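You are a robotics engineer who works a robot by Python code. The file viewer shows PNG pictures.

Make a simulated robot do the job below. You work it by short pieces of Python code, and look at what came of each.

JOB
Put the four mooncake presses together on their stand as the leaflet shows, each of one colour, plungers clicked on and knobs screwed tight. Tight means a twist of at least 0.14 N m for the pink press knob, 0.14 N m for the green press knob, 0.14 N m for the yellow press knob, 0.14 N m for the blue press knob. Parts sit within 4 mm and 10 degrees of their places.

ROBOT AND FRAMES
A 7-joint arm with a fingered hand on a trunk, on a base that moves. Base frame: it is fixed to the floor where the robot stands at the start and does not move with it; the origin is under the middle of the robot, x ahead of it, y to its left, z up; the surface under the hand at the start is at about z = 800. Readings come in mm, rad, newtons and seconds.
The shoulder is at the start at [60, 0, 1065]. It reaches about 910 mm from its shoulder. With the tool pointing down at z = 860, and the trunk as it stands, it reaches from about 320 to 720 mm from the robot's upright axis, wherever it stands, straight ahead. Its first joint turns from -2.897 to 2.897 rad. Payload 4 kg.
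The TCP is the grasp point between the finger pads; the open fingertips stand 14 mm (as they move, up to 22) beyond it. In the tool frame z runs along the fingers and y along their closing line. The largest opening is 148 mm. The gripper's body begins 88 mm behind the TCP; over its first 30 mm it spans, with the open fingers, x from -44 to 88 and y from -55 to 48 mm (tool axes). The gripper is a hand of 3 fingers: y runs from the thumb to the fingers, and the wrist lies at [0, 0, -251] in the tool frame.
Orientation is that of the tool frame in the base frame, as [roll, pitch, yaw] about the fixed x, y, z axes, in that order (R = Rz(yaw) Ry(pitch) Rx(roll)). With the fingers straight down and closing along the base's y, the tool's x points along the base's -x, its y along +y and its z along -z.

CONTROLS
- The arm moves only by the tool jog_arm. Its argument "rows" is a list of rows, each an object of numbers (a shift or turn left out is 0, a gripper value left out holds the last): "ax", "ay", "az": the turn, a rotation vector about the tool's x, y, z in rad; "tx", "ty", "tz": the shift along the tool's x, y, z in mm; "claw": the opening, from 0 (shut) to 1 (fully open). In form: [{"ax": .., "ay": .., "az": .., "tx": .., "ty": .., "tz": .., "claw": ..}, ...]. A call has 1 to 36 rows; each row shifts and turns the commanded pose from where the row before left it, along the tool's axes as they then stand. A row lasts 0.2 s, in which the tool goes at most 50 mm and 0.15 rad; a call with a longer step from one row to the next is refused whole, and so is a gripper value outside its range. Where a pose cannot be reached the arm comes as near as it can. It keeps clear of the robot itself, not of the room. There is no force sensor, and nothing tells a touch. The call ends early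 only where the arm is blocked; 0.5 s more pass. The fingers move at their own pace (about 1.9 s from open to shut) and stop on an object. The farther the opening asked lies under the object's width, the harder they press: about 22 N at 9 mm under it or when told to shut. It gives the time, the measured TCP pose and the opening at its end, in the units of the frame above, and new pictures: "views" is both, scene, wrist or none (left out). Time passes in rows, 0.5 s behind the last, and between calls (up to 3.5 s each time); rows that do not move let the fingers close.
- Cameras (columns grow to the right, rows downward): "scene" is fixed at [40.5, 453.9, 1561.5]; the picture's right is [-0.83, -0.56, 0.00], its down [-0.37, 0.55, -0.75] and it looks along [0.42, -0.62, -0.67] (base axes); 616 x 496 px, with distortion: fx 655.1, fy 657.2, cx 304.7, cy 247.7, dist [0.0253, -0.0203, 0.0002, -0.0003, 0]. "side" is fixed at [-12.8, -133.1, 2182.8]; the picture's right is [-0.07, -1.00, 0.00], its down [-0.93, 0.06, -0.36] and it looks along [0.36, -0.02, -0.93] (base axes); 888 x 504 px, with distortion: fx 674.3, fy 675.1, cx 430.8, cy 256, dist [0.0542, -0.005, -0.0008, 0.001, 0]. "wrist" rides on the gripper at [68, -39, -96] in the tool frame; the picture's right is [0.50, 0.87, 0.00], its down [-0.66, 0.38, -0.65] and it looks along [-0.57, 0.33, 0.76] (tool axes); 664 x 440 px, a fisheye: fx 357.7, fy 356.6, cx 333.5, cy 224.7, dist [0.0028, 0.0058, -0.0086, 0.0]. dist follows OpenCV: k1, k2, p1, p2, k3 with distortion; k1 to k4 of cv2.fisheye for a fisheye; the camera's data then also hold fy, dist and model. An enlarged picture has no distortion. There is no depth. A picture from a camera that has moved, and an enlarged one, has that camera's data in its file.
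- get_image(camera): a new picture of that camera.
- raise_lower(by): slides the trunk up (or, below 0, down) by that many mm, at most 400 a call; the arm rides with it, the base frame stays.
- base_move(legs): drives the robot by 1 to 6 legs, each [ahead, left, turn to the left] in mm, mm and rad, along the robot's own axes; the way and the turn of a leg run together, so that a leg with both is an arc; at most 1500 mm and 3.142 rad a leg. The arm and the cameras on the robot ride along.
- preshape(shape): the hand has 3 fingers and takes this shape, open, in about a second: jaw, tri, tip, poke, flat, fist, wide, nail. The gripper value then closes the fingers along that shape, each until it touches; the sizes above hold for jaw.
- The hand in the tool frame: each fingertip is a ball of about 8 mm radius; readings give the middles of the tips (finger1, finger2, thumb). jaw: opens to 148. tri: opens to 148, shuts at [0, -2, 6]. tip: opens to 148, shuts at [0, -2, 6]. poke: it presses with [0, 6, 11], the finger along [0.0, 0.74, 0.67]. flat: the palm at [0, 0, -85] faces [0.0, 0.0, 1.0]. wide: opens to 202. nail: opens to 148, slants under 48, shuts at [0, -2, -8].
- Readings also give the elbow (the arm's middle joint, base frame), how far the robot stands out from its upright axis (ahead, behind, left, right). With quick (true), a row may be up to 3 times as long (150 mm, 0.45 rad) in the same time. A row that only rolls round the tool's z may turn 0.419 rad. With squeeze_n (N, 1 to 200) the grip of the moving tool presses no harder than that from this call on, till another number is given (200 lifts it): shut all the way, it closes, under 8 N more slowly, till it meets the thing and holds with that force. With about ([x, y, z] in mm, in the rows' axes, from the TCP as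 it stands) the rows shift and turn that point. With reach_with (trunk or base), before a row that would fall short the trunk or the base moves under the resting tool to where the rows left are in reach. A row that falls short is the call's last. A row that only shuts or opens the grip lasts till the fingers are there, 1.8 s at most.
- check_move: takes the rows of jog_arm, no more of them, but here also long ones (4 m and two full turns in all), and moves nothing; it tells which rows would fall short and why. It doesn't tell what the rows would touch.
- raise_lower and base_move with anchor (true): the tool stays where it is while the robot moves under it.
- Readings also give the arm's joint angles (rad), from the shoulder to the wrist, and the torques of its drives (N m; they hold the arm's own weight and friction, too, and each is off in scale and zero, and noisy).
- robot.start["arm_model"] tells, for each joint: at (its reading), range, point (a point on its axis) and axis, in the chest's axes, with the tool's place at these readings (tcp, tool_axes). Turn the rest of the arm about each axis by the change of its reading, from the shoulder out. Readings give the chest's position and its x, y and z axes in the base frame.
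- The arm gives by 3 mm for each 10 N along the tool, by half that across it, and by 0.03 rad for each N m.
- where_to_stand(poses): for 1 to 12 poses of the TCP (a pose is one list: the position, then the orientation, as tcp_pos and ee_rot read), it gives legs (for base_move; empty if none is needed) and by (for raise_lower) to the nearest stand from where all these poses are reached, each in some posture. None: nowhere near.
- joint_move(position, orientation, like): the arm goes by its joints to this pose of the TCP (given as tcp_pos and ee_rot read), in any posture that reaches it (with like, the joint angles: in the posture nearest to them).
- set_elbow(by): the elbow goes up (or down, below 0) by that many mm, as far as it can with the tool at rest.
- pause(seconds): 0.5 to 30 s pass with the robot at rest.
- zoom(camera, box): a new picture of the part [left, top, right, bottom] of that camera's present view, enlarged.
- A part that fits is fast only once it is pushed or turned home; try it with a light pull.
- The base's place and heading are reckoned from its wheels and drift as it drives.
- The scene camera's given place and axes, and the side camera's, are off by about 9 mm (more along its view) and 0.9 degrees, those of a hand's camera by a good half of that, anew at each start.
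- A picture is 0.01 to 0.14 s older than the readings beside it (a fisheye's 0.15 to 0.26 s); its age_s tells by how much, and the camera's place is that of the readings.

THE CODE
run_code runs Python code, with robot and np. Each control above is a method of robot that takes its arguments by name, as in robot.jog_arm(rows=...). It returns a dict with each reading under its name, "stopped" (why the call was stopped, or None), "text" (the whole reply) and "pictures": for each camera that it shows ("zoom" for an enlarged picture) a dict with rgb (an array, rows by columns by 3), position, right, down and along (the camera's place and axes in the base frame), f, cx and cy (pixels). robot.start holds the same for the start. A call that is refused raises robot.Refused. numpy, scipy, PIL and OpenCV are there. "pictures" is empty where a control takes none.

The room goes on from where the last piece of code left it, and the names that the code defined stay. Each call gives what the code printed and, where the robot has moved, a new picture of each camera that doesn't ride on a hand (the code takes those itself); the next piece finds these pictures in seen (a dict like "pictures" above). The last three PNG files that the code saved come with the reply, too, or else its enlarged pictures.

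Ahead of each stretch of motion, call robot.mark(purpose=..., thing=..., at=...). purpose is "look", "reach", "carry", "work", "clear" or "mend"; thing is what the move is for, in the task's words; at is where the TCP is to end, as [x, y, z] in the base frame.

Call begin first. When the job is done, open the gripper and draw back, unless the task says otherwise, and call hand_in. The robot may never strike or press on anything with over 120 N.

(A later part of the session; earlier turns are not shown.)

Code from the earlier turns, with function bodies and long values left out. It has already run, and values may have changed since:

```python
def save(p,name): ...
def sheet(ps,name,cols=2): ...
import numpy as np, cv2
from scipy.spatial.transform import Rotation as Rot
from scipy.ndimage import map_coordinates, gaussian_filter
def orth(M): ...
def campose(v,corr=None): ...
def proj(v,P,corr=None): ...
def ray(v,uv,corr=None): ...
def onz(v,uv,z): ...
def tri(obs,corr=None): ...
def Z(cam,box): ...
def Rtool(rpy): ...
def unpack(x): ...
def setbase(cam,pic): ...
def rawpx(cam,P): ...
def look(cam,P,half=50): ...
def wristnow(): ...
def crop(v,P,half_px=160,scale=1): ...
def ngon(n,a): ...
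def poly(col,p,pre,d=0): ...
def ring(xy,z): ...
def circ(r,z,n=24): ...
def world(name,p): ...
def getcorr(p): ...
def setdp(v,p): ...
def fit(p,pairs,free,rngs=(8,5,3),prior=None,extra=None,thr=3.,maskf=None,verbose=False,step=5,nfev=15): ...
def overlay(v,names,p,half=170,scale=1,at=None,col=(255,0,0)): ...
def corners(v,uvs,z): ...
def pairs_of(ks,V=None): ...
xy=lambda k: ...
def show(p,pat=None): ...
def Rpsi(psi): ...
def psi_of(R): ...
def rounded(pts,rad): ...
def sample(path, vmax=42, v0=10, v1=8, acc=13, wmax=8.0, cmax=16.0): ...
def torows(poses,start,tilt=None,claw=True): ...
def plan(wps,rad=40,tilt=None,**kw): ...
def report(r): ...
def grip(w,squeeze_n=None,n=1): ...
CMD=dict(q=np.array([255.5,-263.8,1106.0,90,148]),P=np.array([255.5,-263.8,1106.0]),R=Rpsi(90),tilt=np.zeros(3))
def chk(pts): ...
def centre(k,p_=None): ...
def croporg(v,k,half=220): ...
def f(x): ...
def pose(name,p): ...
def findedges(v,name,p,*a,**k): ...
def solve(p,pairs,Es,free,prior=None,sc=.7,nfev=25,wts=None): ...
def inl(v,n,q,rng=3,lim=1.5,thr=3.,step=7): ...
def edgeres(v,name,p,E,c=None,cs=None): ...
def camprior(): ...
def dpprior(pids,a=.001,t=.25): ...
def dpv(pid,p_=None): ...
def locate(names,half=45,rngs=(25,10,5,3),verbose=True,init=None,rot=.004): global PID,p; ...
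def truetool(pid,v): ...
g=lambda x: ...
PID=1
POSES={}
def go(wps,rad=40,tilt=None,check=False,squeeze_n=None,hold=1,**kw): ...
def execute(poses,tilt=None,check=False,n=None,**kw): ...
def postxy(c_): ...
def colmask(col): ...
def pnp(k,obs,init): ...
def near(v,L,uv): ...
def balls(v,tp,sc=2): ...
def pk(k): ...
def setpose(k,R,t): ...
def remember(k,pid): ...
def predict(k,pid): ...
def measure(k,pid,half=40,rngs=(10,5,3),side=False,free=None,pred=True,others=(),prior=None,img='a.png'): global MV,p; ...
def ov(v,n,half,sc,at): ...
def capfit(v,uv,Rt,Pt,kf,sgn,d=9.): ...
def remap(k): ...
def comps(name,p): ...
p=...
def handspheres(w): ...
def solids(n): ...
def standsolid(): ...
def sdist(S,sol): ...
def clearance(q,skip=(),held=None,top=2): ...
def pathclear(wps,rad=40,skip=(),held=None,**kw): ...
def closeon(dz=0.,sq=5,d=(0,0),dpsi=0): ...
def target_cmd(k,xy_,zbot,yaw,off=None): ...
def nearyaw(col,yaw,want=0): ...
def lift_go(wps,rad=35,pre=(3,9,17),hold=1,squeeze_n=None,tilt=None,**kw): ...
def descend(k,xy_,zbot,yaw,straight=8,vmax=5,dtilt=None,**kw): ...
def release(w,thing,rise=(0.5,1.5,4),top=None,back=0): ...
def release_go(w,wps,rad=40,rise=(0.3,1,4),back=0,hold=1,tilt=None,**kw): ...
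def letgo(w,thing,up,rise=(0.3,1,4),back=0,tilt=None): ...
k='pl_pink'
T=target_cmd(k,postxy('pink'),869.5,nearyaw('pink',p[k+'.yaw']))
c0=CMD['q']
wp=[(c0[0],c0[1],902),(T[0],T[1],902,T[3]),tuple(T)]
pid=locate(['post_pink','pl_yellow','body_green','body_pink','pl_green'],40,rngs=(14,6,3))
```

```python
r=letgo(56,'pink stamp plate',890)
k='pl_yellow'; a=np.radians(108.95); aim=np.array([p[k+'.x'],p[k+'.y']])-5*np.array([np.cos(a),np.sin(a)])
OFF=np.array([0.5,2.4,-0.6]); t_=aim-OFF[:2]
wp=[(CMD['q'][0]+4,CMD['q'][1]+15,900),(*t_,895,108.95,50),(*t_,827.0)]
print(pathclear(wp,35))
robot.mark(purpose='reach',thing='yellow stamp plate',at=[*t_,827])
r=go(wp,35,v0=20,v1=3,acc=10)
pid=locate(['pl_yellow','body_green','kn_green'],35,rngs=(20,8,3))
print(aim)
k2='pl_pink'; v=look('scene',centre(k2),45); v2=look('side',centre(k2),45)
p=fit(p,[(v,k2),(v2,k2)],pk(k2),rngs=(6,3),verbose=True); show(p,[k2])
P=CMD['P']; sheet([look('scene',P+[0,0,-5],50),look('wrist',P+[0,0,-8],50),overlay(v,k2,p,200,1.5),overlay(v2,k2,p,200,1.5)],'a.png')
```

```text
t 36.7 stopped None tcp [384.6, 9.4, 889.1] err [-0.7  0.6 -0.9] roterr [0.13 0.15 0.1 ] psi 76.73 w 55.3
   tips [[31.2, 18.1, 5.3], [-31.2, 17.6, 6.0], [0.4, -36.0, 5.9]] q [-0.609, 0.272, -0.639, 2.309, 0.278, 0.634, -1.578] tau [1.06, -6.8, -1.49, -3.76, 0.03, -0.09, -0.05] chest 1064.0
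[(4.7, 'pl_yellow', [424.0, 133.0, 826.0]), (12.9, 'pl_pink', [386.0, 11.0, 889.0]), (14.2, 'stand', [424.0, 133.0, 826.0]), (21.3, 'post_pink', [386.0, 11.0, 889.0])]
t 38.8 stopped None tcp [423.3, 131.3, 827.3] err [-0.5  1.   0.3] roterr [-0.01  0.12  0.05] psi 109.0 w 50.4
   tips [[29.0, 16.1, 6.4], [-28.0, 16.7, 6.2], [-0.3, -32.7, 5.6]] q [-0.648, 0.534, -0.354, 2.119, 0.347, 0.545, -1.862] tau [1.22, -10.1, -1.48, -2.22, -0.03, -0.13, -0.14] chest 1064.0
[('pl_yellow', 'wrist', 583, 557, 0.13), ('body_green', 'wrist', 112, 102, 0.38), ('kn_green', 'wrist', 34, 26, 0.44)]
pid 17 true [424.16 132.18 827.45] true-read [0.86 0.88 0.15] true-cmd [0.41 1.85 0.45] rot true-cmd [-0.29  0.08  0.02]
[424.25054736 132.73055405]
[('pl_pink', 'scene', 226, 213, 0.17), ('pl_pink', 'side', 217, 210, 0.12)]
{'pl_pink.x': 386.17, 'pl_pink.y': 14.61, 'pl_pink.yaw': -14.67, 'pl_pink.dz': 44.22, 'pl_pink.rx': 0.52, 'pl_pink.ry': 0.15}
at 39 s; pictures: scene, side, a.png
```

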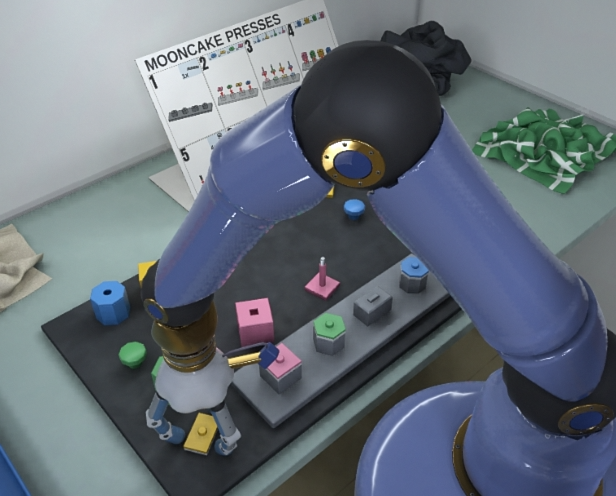

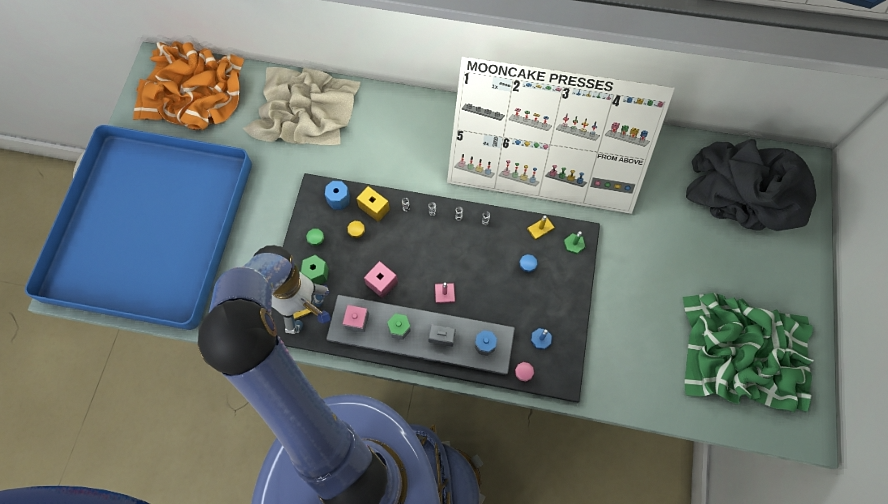

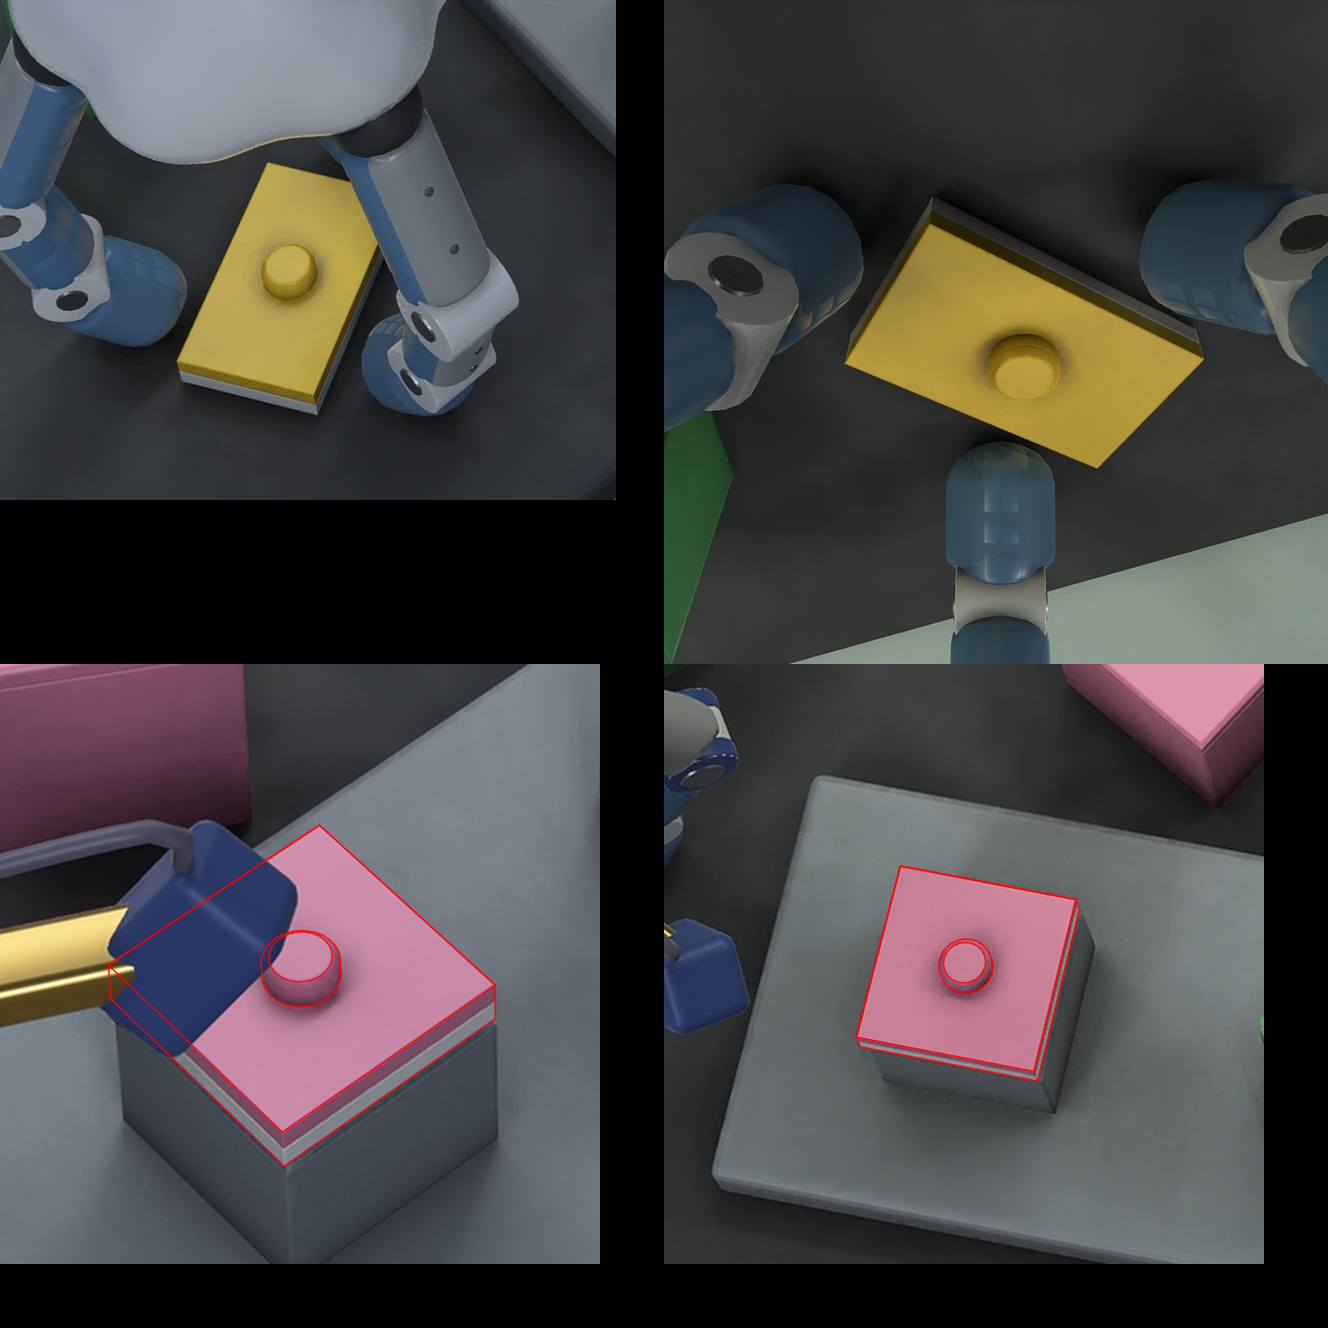

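```python
r=closeon(-0.5,5)
p[k+'.dz']=0
# the hand has hardly moved: same offsets as before
pid=locate(['body_green','kn_green','pl_yellow'],35,rngs=(8,4,3),init=dpv(17)[3:])
measure(k,pid,pred=False,rngs=(25,16,8,3)); remember(k,pid)
```

```text
t 40.1 stopped None tcp [422.7, 130.6, 828.1] err [-1.1  0.3  1.6] roterr [ 0.01  0.25 -0.01] psi 108.94 w 28.9
   tips [[25.7, 14.0, 7.5], [-19.0, 12.6, 6.6], [0.8, -20.7, 5.9]] q [-0.646, 0.532, -0.353, 2.119, 0.347, 0.548, -1.864] tau [1.26, -9.28, -2.38, -2.11, -0.2, -0.46, -0.1] chest 1063.9
[('body_green', 'wrist', 109, 102, 0.06), ('kn_green', 'wrist', 9, 7, 0.27), ('pl_yellow', 'wrist', 123, 53, 1.15)]
pid 18 true [422.12 132.8  831.58] true-read [-0.58  2.2   3.48] true-cmd [-1.64  2.47  5.08] rot true-cmd [-0.01  0.47  0.14]
[('pl_yellow', 'wrist', 267, 182, 0.34), ('pl_yellow', 'scene', 49, 33, 0.71)]
pl_yellow [np.float64(418.69), np.float64(137.81), np.float64(3.18), np.float64(-3.86), np.float64(-2.39), np.float64(112.22)] bottom z 816.93
in hand [ 1.48  5.83 14.67]
at 40 s; pictures: scene, side, a.png
```

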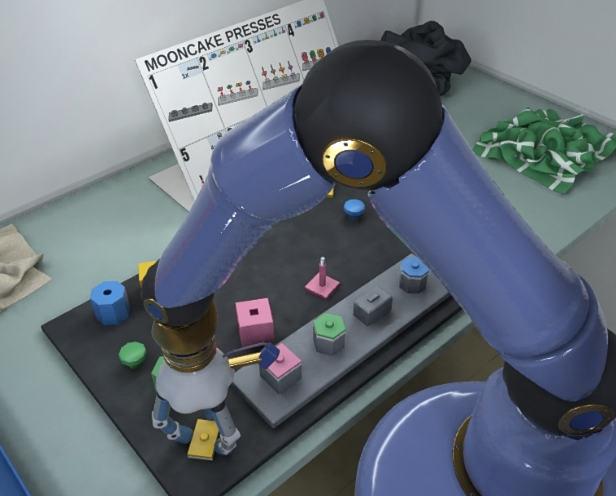

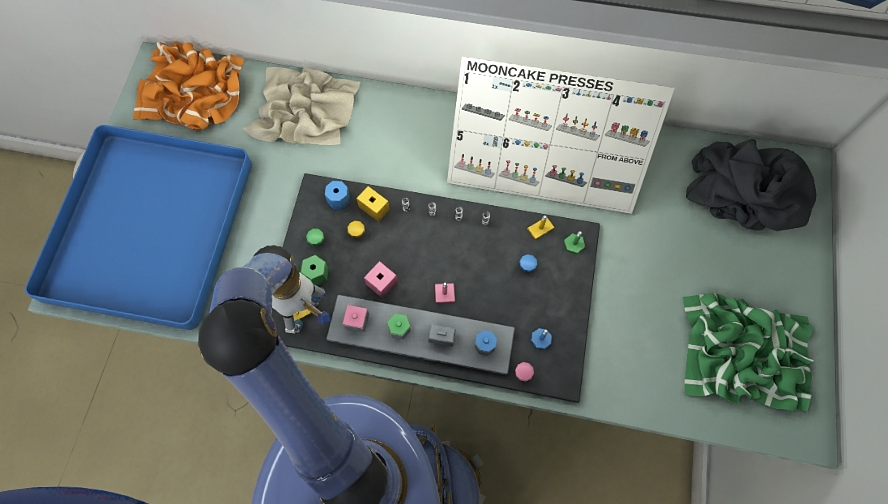

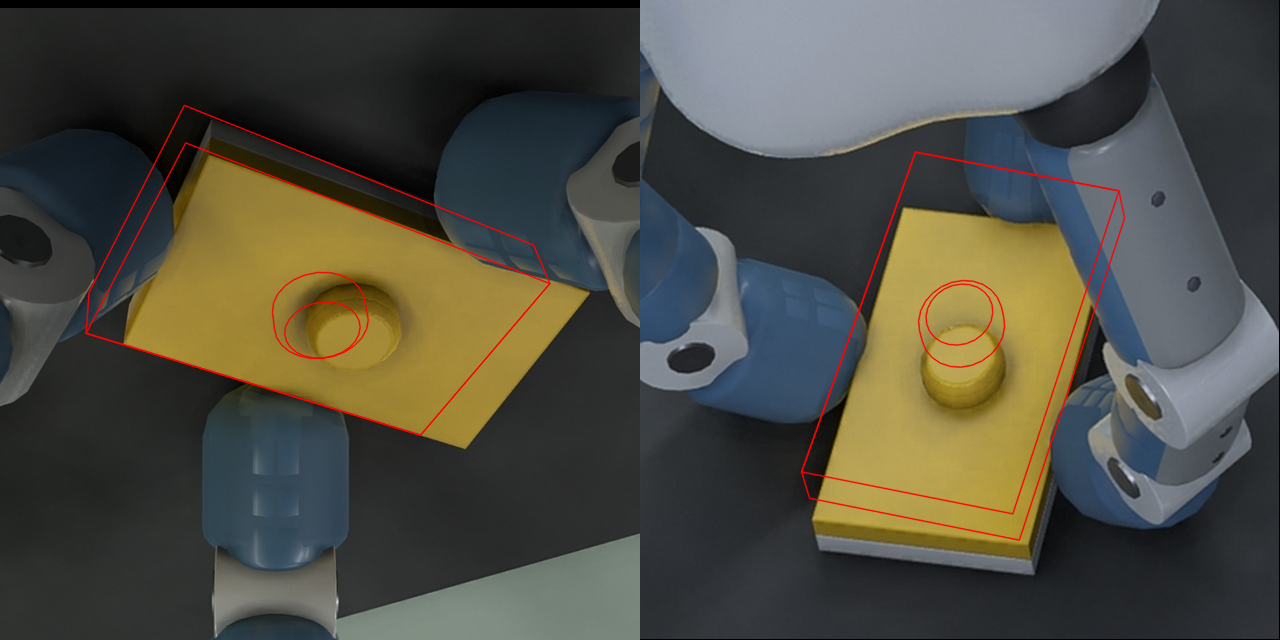

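```python
def gradimg(v,sig):
    key='g%g'%sig
    if key not in v:
        im=gaussian_filter(np.sqrt(np.asarray(v['rgb'],np.float32)/255)*180,(sig,sig,0))
        v[key]=(np.gradient(im,axis=1)*sig,np.gradient(im,axis=0)*sig)
    return v[key]
def edgesamples(v,n,q,step=8):
    setdp(v,q); c=getcorr(q); X=[];N=[]
    for V,kd in world(n,q):
        u=proj(v,V,c); h=cv2.convexHull(u.astype(np.float32),returnPoints=False).ravel()
        for i,j in zip(h,np.roll(h,-1)):
            L=np.linalg.norm(u[j]-u[i])
            if L<2: continue
            t=(u[j]-u[i])/L; m=max(1,int(L/step))
            for s in (np.arange(m)+.5)/m: X.append(V[i]+(V[j]-V[i])*s); N.append([t[1],-t[0]])
    return np.array(X),np.array(N)
def search(k,views,dxy=8,dz=0,dyaw=8,step=1.,ystep=2.,sig=3):
    global p
    best=(-1,); c=getcorr(p)
    g=np.arange(-dxy,dxy+.01,step); gz=np.arange(-dz,dz+.01,step) if dz else [0.]
    D=np.array([[a,b,z] for a in g for b in g for z in gz])
    for dy in (np.arange(-dyaw,dyaw+.01,ystep) if dyaw else [0.]):
        q=dict(p); q[k+'.yaw']+=dy; S=np.zeros(len(D))
        for v in views:
            X,N=edgesamples(v,k,q); U=np.round(proj(v,X[None]+D[:,None],c)).astype(int); gx,gy=gradimg(v,sig); H,W=gx.shape[:2]
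            ok=(U[...,0]>=0)&(U[...,0]<W)&(U[...,1]>=0)&(U[...,1]<H); a=np.clip(U[...,0],0,W-1); b=np.clip(U[...,1],0,H-1)
            gn=np.linalg.norm(gx[b,a]*N[None,:,0,None]+gy[b,a]*N[None,:,1,None],axis=-1); gt=np.linalg.norm(gx[b,a]*N[None,:,1,None]-gy[b,a]*N[None,:,0,None],axis=-1)
            S+=(np.clip(gn-gt,0,15)*ok).mean(1)
        i=S.argmax()
        if S[i]>best[0]: best=(S[i],D[i],dy)
    for s_,x in zip(('.x','.y','.dz'),best[1]): p[k+s_]=p.get(k+s_,0)+x
    p[k+'.yaw']+=best[2]; print('search',round(best[0],1),best[1],best[2])
vw,vs=MV[:2]
p.update(zip(pk(k),[420,143,0,0,0,110]))
search(k,[vs],8,0,10)
p=fit(p,[(vs,k)],xy(k),rngs=(5,3),verbose=True); print([round(p[x],2) for x in pk(k)])
for i in range(6): p['dp18_%d'%i]=p['dp17_%d'%i]
prs=[x for x in POSES[18]['prs'] if x[1]!=k]+[(vw,k)]
pr={'dp18_%d'%i:(p['dp18_%d'%i],.004 if i<3 else 2) for i in range(6)}
p=fit(p,prs,list(pr),rngs=(30,15,6,3),prior=pr,verbose=True)
p=fit(p,prs+[(vs,k)],list(pr)+pk(k),rngs=(4,3),prior=pr,verbose=True); print([round(p[x],2) for x in pk(k)])
POSES[18]['true']=truetool(18,vw); print(POSES[18]['true'][1],POSES[18]['true'][1]-CMD['P']); remember(k,18)
sheet([overlay(vw,[k],p,320),overlay(vs,[k],p,213,1.5)],'a.png')
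```

```text
search 11.0 [-5.  0.  0.] 6.0
[('pl_yellow', 'scene', 286, 253, 0.14)]
[np.float64(415.12), np.float64(142.35), np.float64(0.0), 0, 0, np.float64(116.59)]
[('body_green', 'wrist', 150, 109, 0.36), ('kn_green', 'wrist', 50, 28, 0.63), ('pl_yellow', 'wrist', 448, 280, 0.71)]
[('body_green', 'wrist', 154, 117, 0.53), ('kn_green', 'wrist', 50, 22, 1.31), ('pl_yellow', 'wrist', 459, 389, 0.31), ('pl_yellow', 'scene', 284, 255, 0.31)]
[np.float64(415.64), np.float64(141.97), np.float64(-0.95), np.float64(0.22), np.float64(-0.36), np.float64(116.41)]
[421.85649011 132.6897136  826.79206724] [-1.89405725  2.35915955  0.29206724]
in hand [ 2.76 10.87 13.97]
at 40 s; pictures: a.png
```

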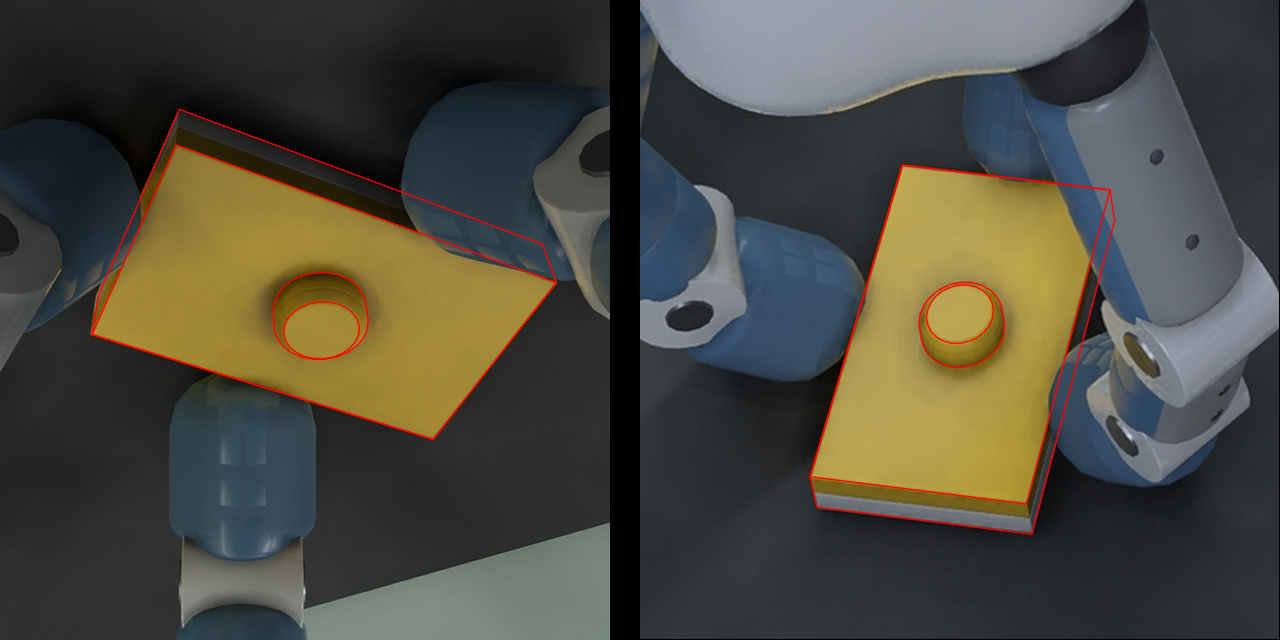

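```python
OFF=np.array([0.8,1.3,0.8])
T=target_cmd(k,postxy('yellow'),871,nearyaw('yellow',p[k+'.yaw'])); print(T)
c0=CMD['q']; wp=[(c0[0],c0[1],908),(T[0],T[1],908,T[3]),tuple(T)]
print(pathclear(wp,30,skip=[k],held=np.array([[2,11,5,10.],[2,30,5,10.]])))
robot.mark(purpose='carry',thing='yellow stamp plate',at=[T[0],T[1],T[2]-12])
r=lift_go(wp,30,v1=5)
pid=locate(['post_yellow','post_green','plg_pink','body_pink','pl_green','pl_pink'],40,rngs=(20,8,3))
def measure(k,pid,half=40,rngs=(6,3),side=False,free=None,pred=True,others=(),prior=None,img='a.png',srch=(4,2,4),scene=True):
    global p,MV
    if pred: predict(k,pid)
    c=centre(k); vw=look('wrist',c,half); vw['pid']=pid; MV=[vw]+([look('scene',c,50)] if scene else [])+([look('side',c,50)] if side else [])
    if srch: search(k,MV,*srch,step=.7 if srch[0]<5 else 1.,sig=4)
    p=fit(p,[(v,k) for v in MV],free or pk(k),rngs=(12,)+tuple(rngs),verbose=True,prior=prior)
    print(k,[round(float(p[x]),2) for x in pk(k)],'bottom z',round(p['zmat']+p[k+'.dz'],2))
    if img: sheet([overlay(vw,[k,*others],p,320)]+[overlay(v,[k,*others],p,213,1.5) for v in MV[1:]],img,3 if side else 2)
measure(k,pid,srch=(6,3,10)); remember(k,pid); print(postxy('yellow'))
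```

```text
[ 339.20190207 -173.27107896  884.16644558   68.17408367]
[(8.7, 'post_yellow', [340.0, -172.0, 885.0]), (23.1, 'pl_green', [366.0, -78.0, 909.0]), (23.3, 'pl_pink', [390.0, 6.0, 909.0]), (26.1, 'stand', [425.0, 132.0, 827.0])]
t 43.5 stopped None tcp [337.8, -172.9, 885.3] err [-1.4  0.4  1.1] roterr [-0.11  0.29  0.25] psi 68.42 w 28.8
   tips [[24.2, 14.4, 6.1], [-18.1, 10.5, 5.6], [0.1, -19.0, 5.0]] q [-0.122, 0.323, -0.749, 2.3, 0.365, 0.639, -2.094] tau [0.36, -7.68, -2.62, -3.23, -0.12, -0.18, -0.04] chest 1064.3
[('post_yellow', 'wrist', 230, 192, 0.16), ('post_green', 'wrist', 91, 78, 0.5), ('plg_pink', 'wrist', 157, 103, 0.52), ('body_pink', 'wrist', 187, 184, 0.3), ('pl_green', 'wrist', 76, 32, 1.14), ('pl_pink', 'wrist', 341, 263, 0.52)]
pid 19 true [ 339.25 -173.06  885.05] true-read [ 1.45 -0.16 -0.25] true-cmd [0.05 0.22 0.88] rot true-cmd [0.11 0.39 0.11]
search 15.7 [ 1.  3. -2.] 0.0
[('pl_yellow', 'wrist', 369, 324, 0.24), ('pl_yellow', 'scene', 193, 128, 0.68)]
pl_yellow [340.45, -159.78, 57.25, -2.49, 1.71, 73.22] bottom z 871.0
in hand [ 3.7  12.79 14.06]
[ 341.47726536 -160.85789076]
at 43 s; pictures: scene, side, a.png
```

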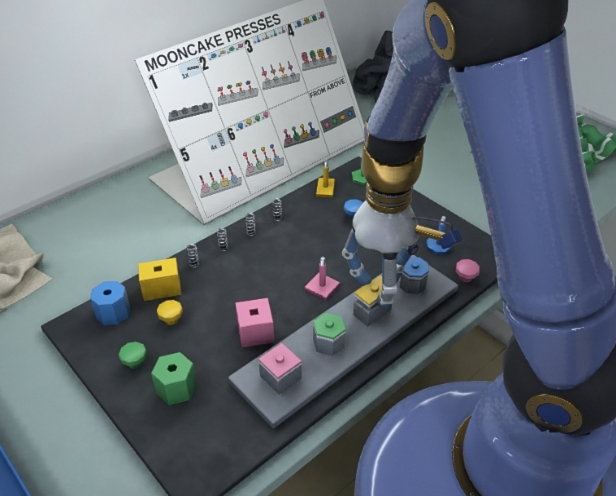

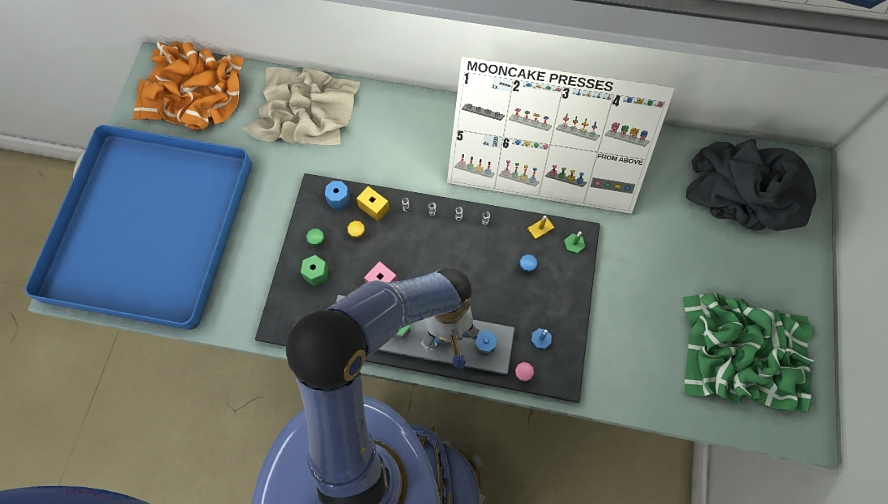

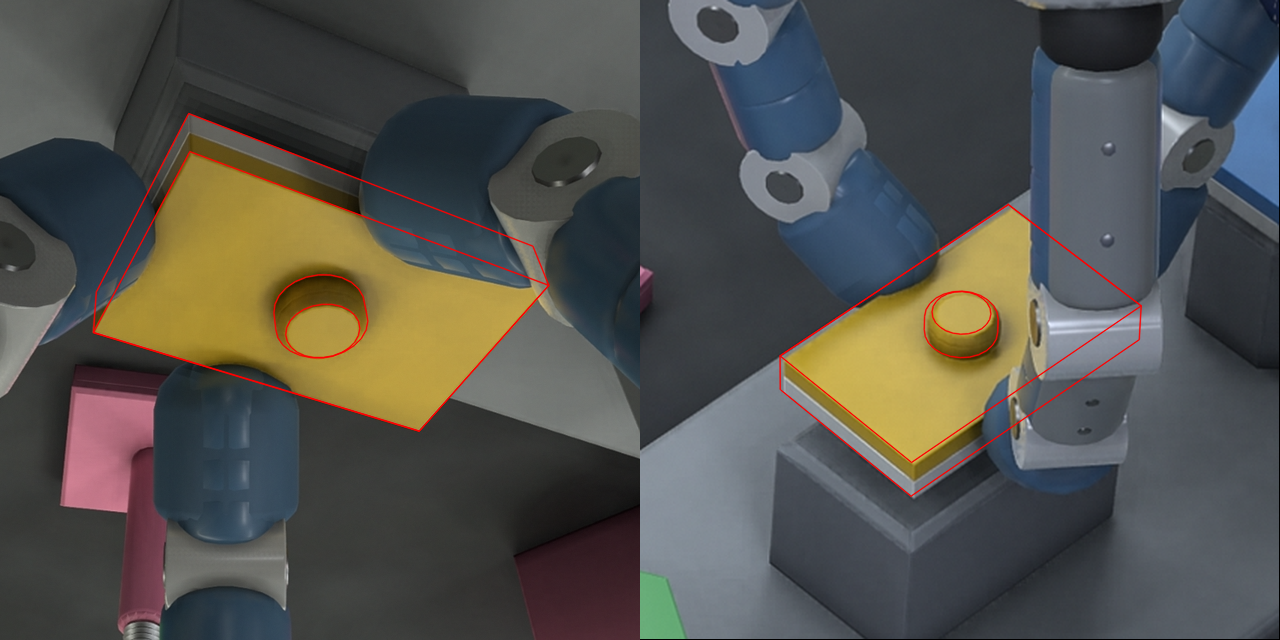

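```python
def descend(k,xy_,zbot,yaw,straight=8,vmax=5,bias=(0,0),**kw):
    c0=CMD['q']; Pk=np.array([p[k+'.x'],p[k+'.y']]); Pt=POSES[PID]['true'][1][:2]; dz=zbot-(p['zmat']+p[k+'.dz']); dy=yaw-p[k+'.yaw']
    d=np.array(xy_)-(Pt+Rot.from_euler('z',dy,degrees=True).as_matrix()[:2,:2]@(Pk-Pt))+bias
    print('shift',d.round(2),round(dz,2),round(dy,2))
    a=(c0[0]+d[0],c0[1]+d[1],c0[2]+min(-.5,dz+straight),c0[3]+dy); b=(a[0],a[1],c0[2]+dz)
    kw.setdefault('v0',3); kw.setdefault('v1',2); kw.setdefault('acc',3)
    return go([a,b] if dz<-1 else [(a[0],a[1],c0[2]+dz,a[3])],rad=2,vmax=vmax,**kw)
r=descend(k,postxy('yellow'),857.9,75.49,straight=7)
pid=locate(['post_yellow','post_green','plg_pink','body_pink','pl_pink'],40,rngs=(14,6,3))
measure(k,pid,srch=(2,1.4,2)); remember(k,pid); print(postxy('yellow'))
```

```text
shift [ 1.55 -1.12] -13.1 2.27
t 44.6 stopped None tcp [340.5, -173.0, 872.0] err [-0.3  1.4  0.9] roterr [ 0.32 -0.05 -0.07] psi 70.37 w 28.8
   tips [[23.8, 13.0, 5.6], [-18.1, 10.5, 5.6], [0.1, -19.0, 5.0]] q [-0.07, 0.356, -0.698, 2.304, 0.415, 0.602, -2.173] tau [0.55, -7.48, -1.43, -2.92, 0.23, -0.11, -0.1] chest 1064.2
[('post_yellow', 'wrist', 181, 158, 0.26), ('post_green', 'wrist', 101, 78, 0.57), ('plg_pink', 'wrist', 193, 105, 0.74), ('body_pink', 'wrist', 184, 183, 0.33), ('pl_pink', 'wrist', 340, 238, 0.49)]
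pid 20 true [ 341.56 -172.99  871.76] true-read [ 1.06  0.01 -0.24] true-cmd [0.81 1.4  0.69] rot true-cmd [ 0.21  0.01 -0.17]
search 17.5 [-0.6  0.1  1.4] 0.0
[('pl_yellow', 'wrist', 371, 316, 0.21), ('pl_yellow', 'scene', 183, 141, 0.58)]
pl_yellow [341.79, -159.92, 45.54, -2.9, 1.3, 74.84] bottom z 859.29
in hand [ 4.17 12.34 12.52]
[ 341.47726536 -160.85789076]
at 45 s; pictures: scene, side, a.png
```

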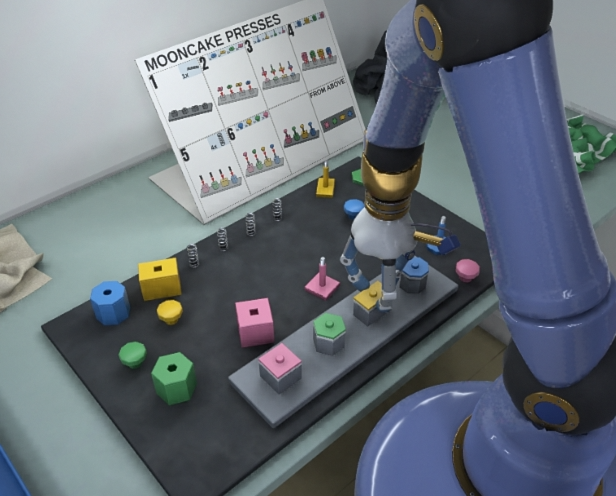

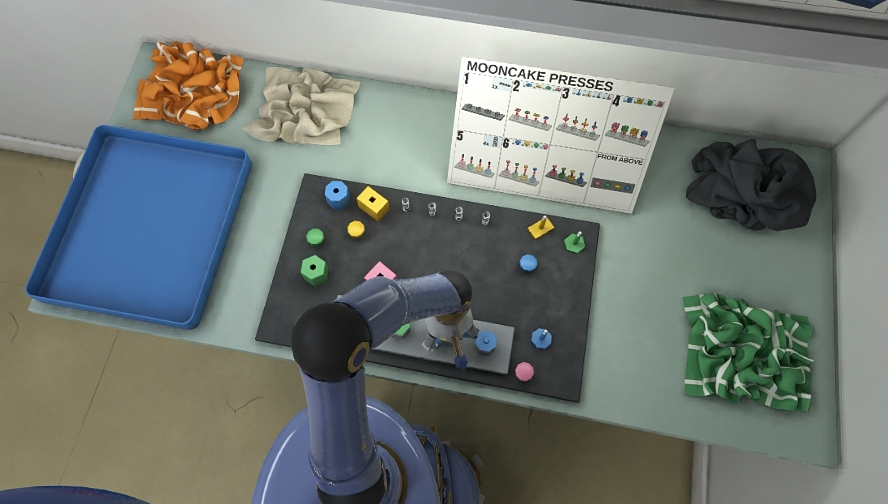

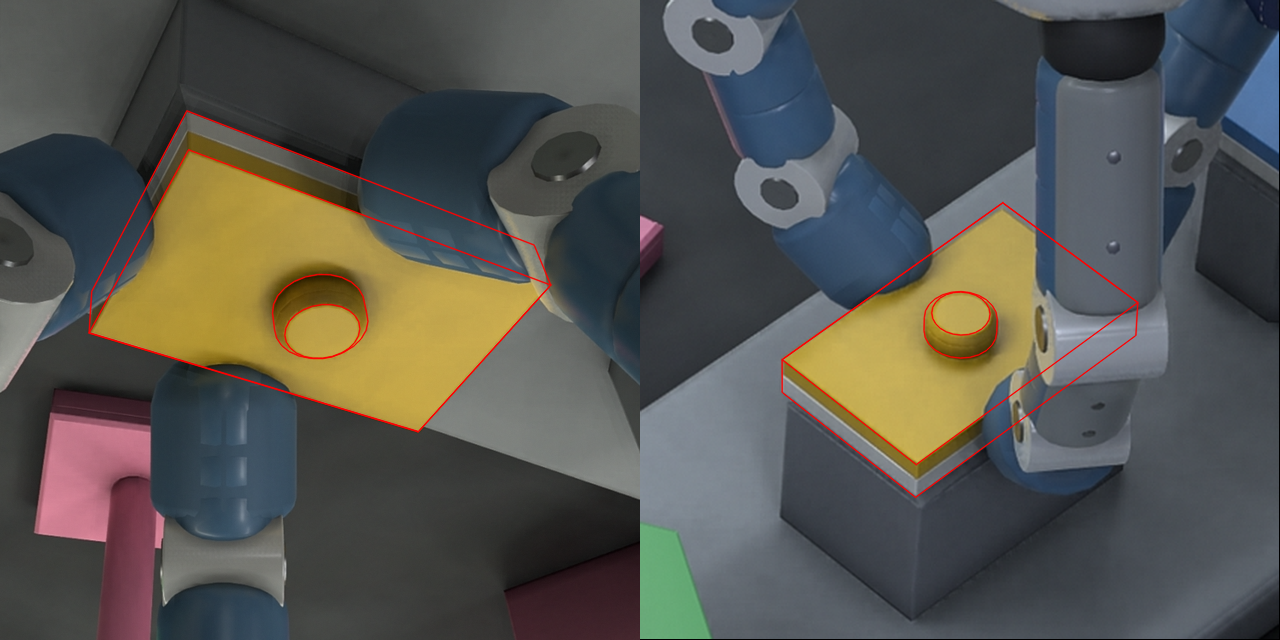

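```python
c0=CMD['q']
r=go([(c0[0]-.2,c0[1]-.9,c0[2]-1.0,c0[3]+.5)],hold=0,vmax=2,v0=2,v1=2)
r=letgo(50,'yellow stamp plate',890)
k='plg_pink'; aim=np.array([p[k+'.x'],p[k+'.y']]); OFF=np.array([0.8,1.8,0.])
t_=aim-OFF[:2]
wp=[(CMD['q'][0]+12,CMD['q'][1],910,78,44),(*t_,910,106,30),(*t_,836.0)]
print(pathclear(wp,25))
robot.mark(purpose='reach',thing='pink plunger',at=[*t_,836])
r=go(wp,25,v0=20,v1=3,acc=10)
pid=locate(['plg_pink','body_pink','pl_green','post_green'],40,rngs=(20,8,3))
print(aim)
k2='pl_yellow'; v=look('scene',centre(k2),45); v2=look('side',centre(k2),45)
p=fit(p,[(v,k2),(v2,k2)],pk(k2),rngs=(10,6,3),verbose=True); show(p,[k2])
P=CMD['P']; sheet([look('scene',P+[0,0,5],50),look('wrist',P+[0,0,0],50),overlay(v,k2,p,200,1.5),overlay(v2,k2,p,200,1.5)],'a.png')
```

```text
t 45.1 stopped None tcp [339.8, -174.9, 870.9] err [-0.8  0.4  0.8] roterr [ 0.39 -0.02 -0.12] psi 70.83 w 28.8
   tips [[23.8, 13.0, 5.6], [-18.9, 11.3, 5.9], [0.1, -19.0, 5.0]] q [-0.059, 0.36, -0.693, 2.304, 0.417, 0.6, -2.189] tau [0.65, -7.98, -2.73, -3.04, -0.16, -0.22, -0.06] chest 1064.3
t 47.7 stopped None tcp [339.9, -175.3, 890.1] err [-0.7 -0.   0.1] roterr [ 0.36 -0.12 -0.12] psi 70.83 w 48.9
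   tips [[27.9, 15.8, 4.8], [-27.9, 16.1, 5.6], [0.5, -32.8, 6.1]] q [-0.103, 0.305, -0.735, 2.29, 0.346, 0.653, -2.124] tau [0.96, -6.88, -1.88, -3.65, 0.04, -0.06, -0.06] chest 1064.2
[(1.2, 'plg_pink', [440.0, -174.0, 836.0]), (9.6, 'stand', [440.0, -174.0, 836.0]), (11.6, 'pl_yellow', [341.0, -173.0, 890.0]), (20.0, 'pl_blue', [341.0, -173.0, 890.0])]
t 49.8 stopped None tcp [438.3, -173.9, 835.1] err [-0.5  1.4 -0.9] roterr [0.03 0.01 0.13] psi 106.13 w 29.4
   tips [[19.8, 11.9, 5.8], [-19.7, 10.9, 6.0], [-0.3, -22.5, 6.2]] q [0.037, 0.6, -0.483, 2.004, 0.456, 0.646, -2.67] tau [0.79, -11.43, -2.68, -2.91, -0.05, -0.17, -0.14] chest 1064.4
[('plg_pink', 'wrist', 184, 123, 0.56), ('body_pink', 'wrist', 189, 185, 0.16), ('pl_green', 'wrist', 355, 316, 0.28), ('post_green', 'wrist', 178, 42, 1.62)]
pid 21 true [ 440.15 -174.33  836.57] true-read [ 1.85 -0.43  1.47] true-cmd [1.4  1.   0.57] rot true-cmd [-0.21  0.18 -0.02]
[ 439.55027914 -173.53455978]
[('pl_yellow', 'scene', 276, 265, 0.13), ('pl_yellow', 'side', 225, 221, 0.13)]
{'pl_yellow.x': 341.76, 'pl_yellow.y': -160.69, 'pl_yellow.yaw': 75.07, 'pl_yellow.dz': 44.21, 'pl_yellow.rx': 0.21, 'pl_yellow.ry': 0.26}
at 50 s; pictures: scene, side, a.png
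```

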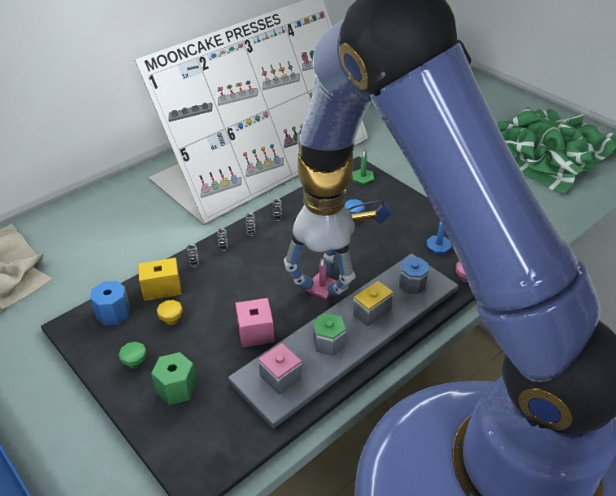

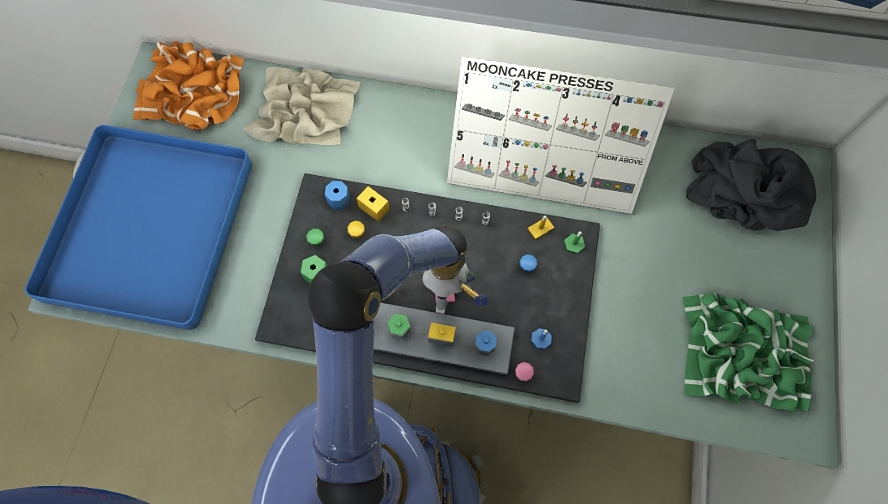

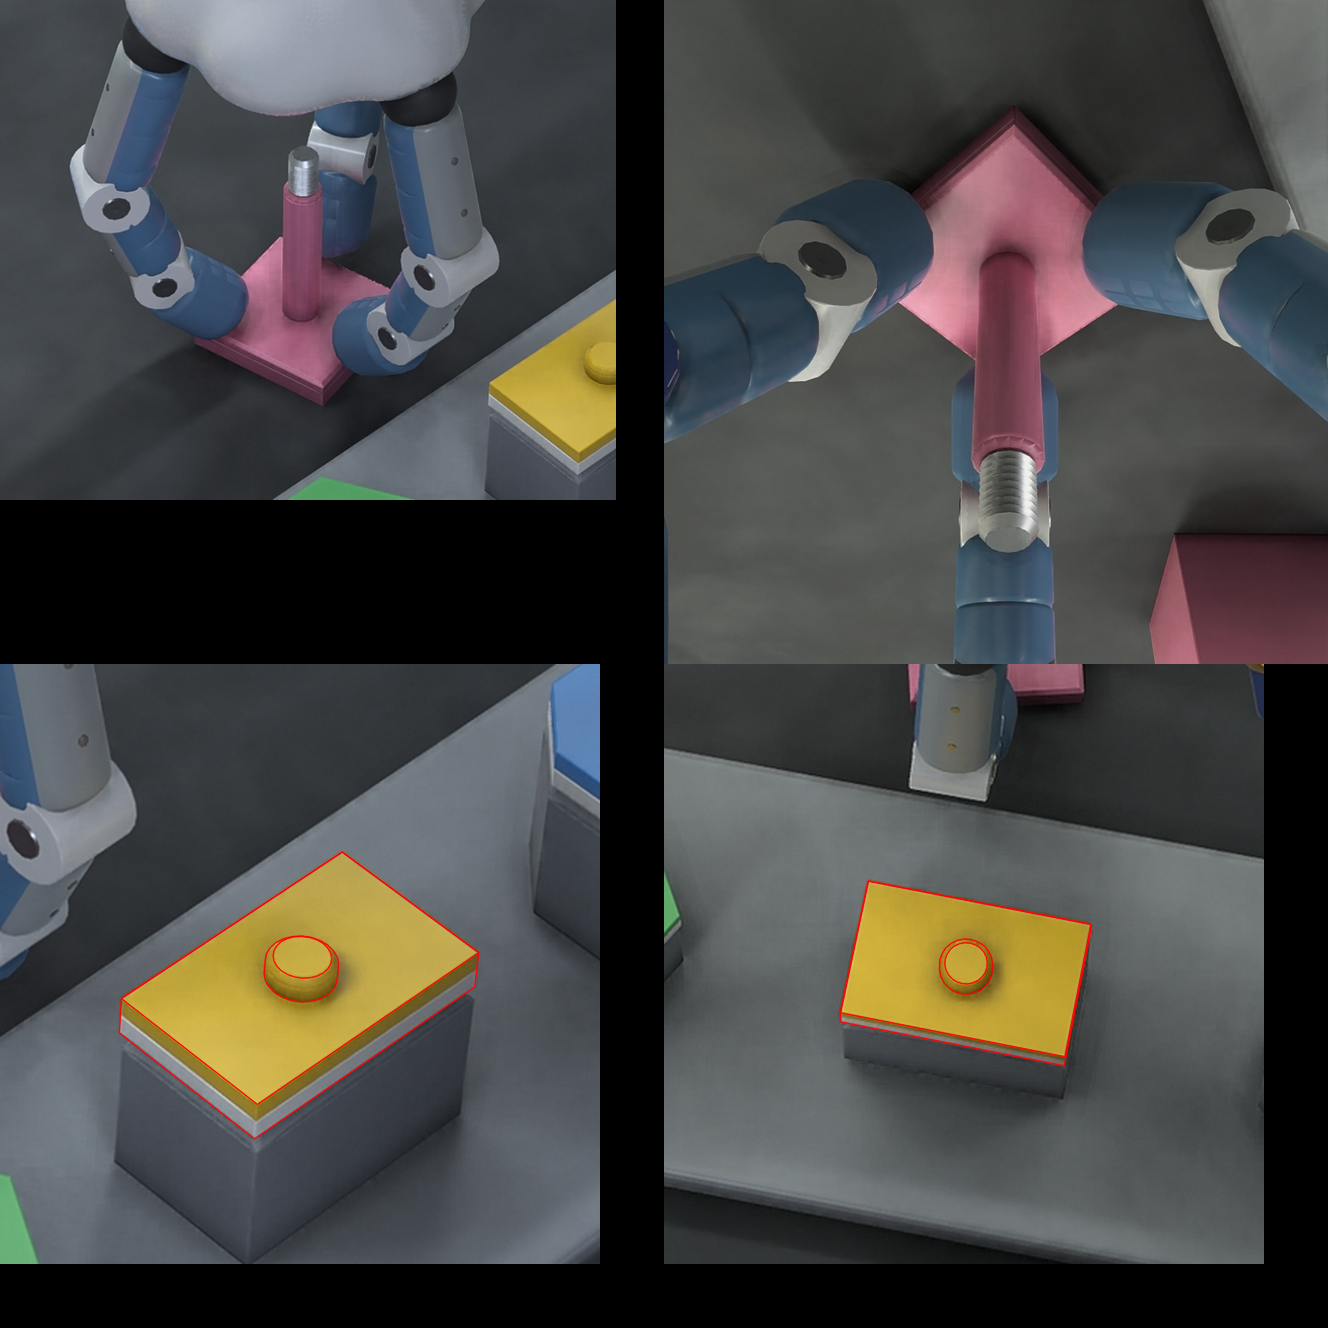

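```python
r=closeon(-0.5,10,d=(-.5,.6))
pid=locate(['body_pink','pl_green','post_green','pl_pink','body_green'],40,rngs=(20,8,3))
p[k+'.dz']=0
measure(k,pid,pred=False,half=48,srch=(3,0,4)); remember(k,pid)
```

```text
t 51.1 stopped None tcp [438.8, -173.2, 836.8] err [0.5 1.5 1.3] roterr [-0.   -0.12  0.13] psi 106.13 w 11.0
   tips [[16.8, 10.2, 6.4], [-10.5, 6.3, 7.0], [0.0, -12.8, 5.9]] q [0.033, 0.597, -0.485, 2.007, 0.454, 0.642, -2.667] tau [1.07, -10.6, -2.74, -2.33, -0.18, 0.09, -0.12] chest 1064.4
[('body_pink', 'wrist', 195, 185, 0.18), ('pl_green', 'wrist', 357, 281, 0.27), ('post_green', 'wrist', 199, 42, 1.58), ('pl_pink', 'wrist', 292, 153, 0.99), ('body_green', 'wrist', 86, 60, 0.57)]
pid 22 true [ 439.19 -173.53  835.6 ] true-read [ 0.39 -0.33 -1.2 ] true-cmd [0.94 1.2  0.1 ] rot true-cmd [-0.29  0.04 -0.03]
search 14.2 [0.5 0.5 0. ] 0.0
[('plg_pink', 'wrist', 175, 127, 0.33), ('plg_pink', 'scene', 138, 116, 0.28)]
plg_pink [439.92, -173.37, -0.0, -0.4, 0.15, -0.97] bottom z 813.75
in hand [-0.79  0.06 21.86]
at 51 s; pictures: scene, side, a.png
```

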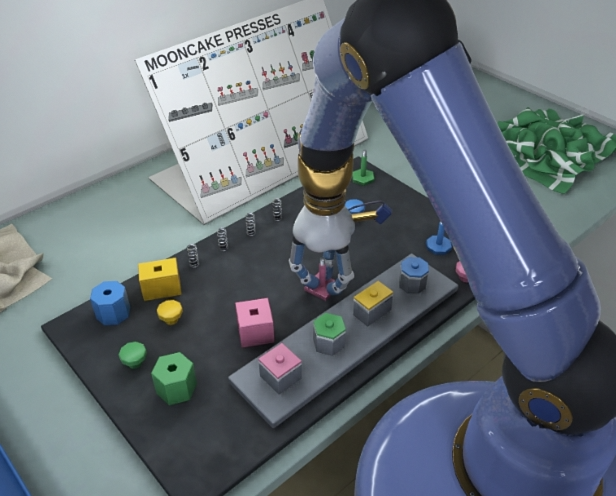

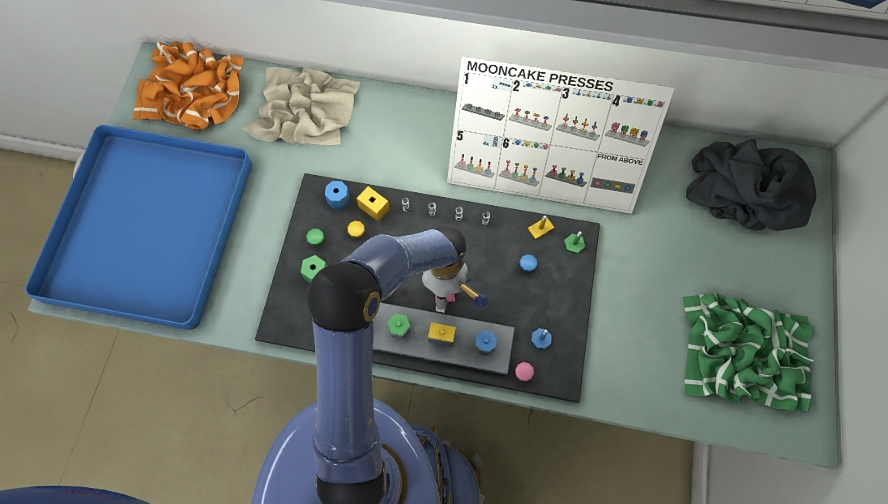

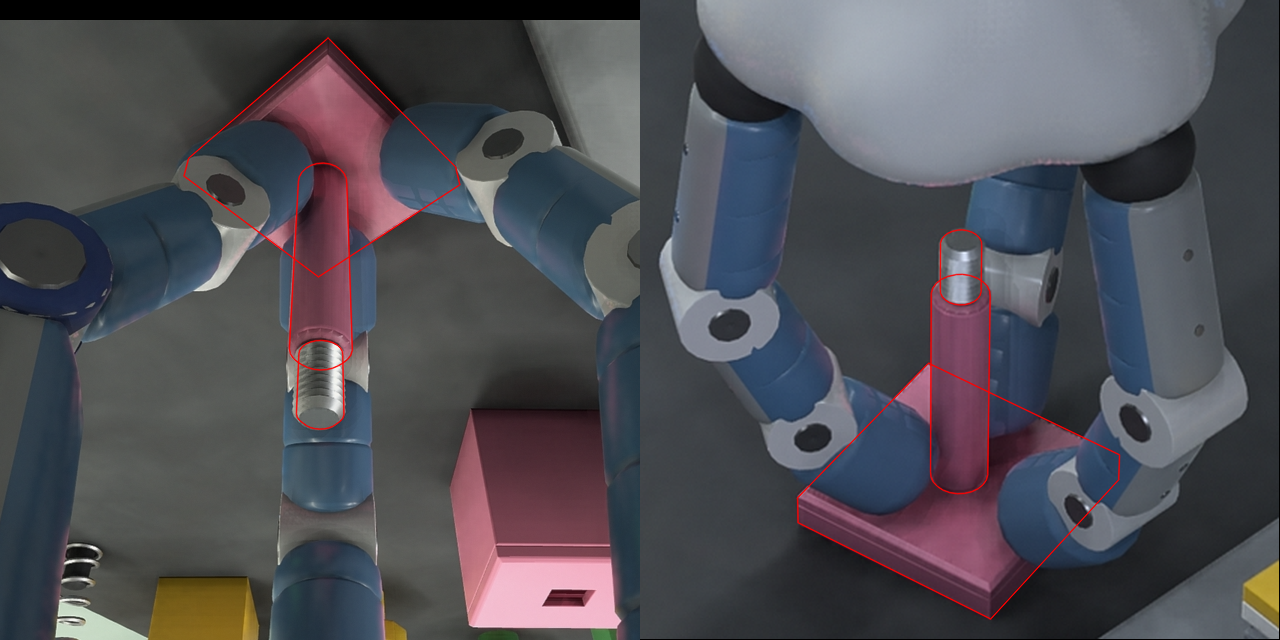

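```python
c0=CMD['q'].copy()
robot.mark(purpose='mend',thing='pink plunger',at=[c0[0],c0[1],c0[2]+3.2])
r=execute([[c0[0],c0[1],c0[2]+3.2,c0[3],22],[c0[0],c0[1],c0[2]+3.2,c0[3],22]])
r=closeon(0,10)
pid=locate(['body_pink','pl_green','pl_pink','body_green'],40,rngs=(20,8,3))
measure(k,pid,pred=False,half=48,srch=(3,1,4)); remember(k,pid)
```

```text
t 52.0 stopped None tcp [436.6, -174.0, 837.9] err [-1.7  0.7 -0.8] roterr [-0.   -0.12  0.13] psi 106.13 w 19.9
   tips [[19.9, 12.0, 5.8], [-14.8, 7.5, 5.7], [0.4, -18.0, 7.0]] q [0.031, 0.59, -0.489, 2.007, 0.449, 0.648, -2.665] tau [0.69, -10.99, -3.05, -3.41, -0.04, -0.14, -0.08] chest 1064.4
t 53.1 stopped None tcp [436.5, -174.0, 837.9] err [-1.8  0.7 -0.8] roterr [-0.   -0.12  0.13] psi 106.13 w 4.3
   tips [[9.1, 6.4, 6.2], [-10.0, 5.5, 6.8], [-0.9, -10.8, 5.6]] q [0.031, 0.59, -0.489, 2.007, 0.449, 0.648, -2.665] tau [0.88, -10.81, -2.82, -3.38, -0.03, -0.1, -0.08] chest 1064.4
[('body_pink', 'wrist', 183, 177, 0.2), ('pl_green', 'wrist', 336, 308, 0.22), ('pl_pink', 'wrist', 298, 164, 0.94), ('body_green', 'wrist', 84, 65, 0.48)]
pid 23 true [ 438.77 -172.96  838.61] true-read [2.27 1.04 0.71] true-cmd [ 0.52  1.78 -0.09] rot true-cmd [-0.28  0.04 -0.02]
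search 13.6 [-2.3  1.9  0.4] 4.0
[('plg_pink', 'wrist', 160, 93, 0.81), ('plg_pink', 'scene', 133, 96, 0.49)]
plg_pink [437.19, -170.99, 0.74, 0.89, 0.53, 3.1] bottom z 814.49
in hand [ 0.92  2.44 24.11]
at 53 s; pictures: scene, side, a.png
```

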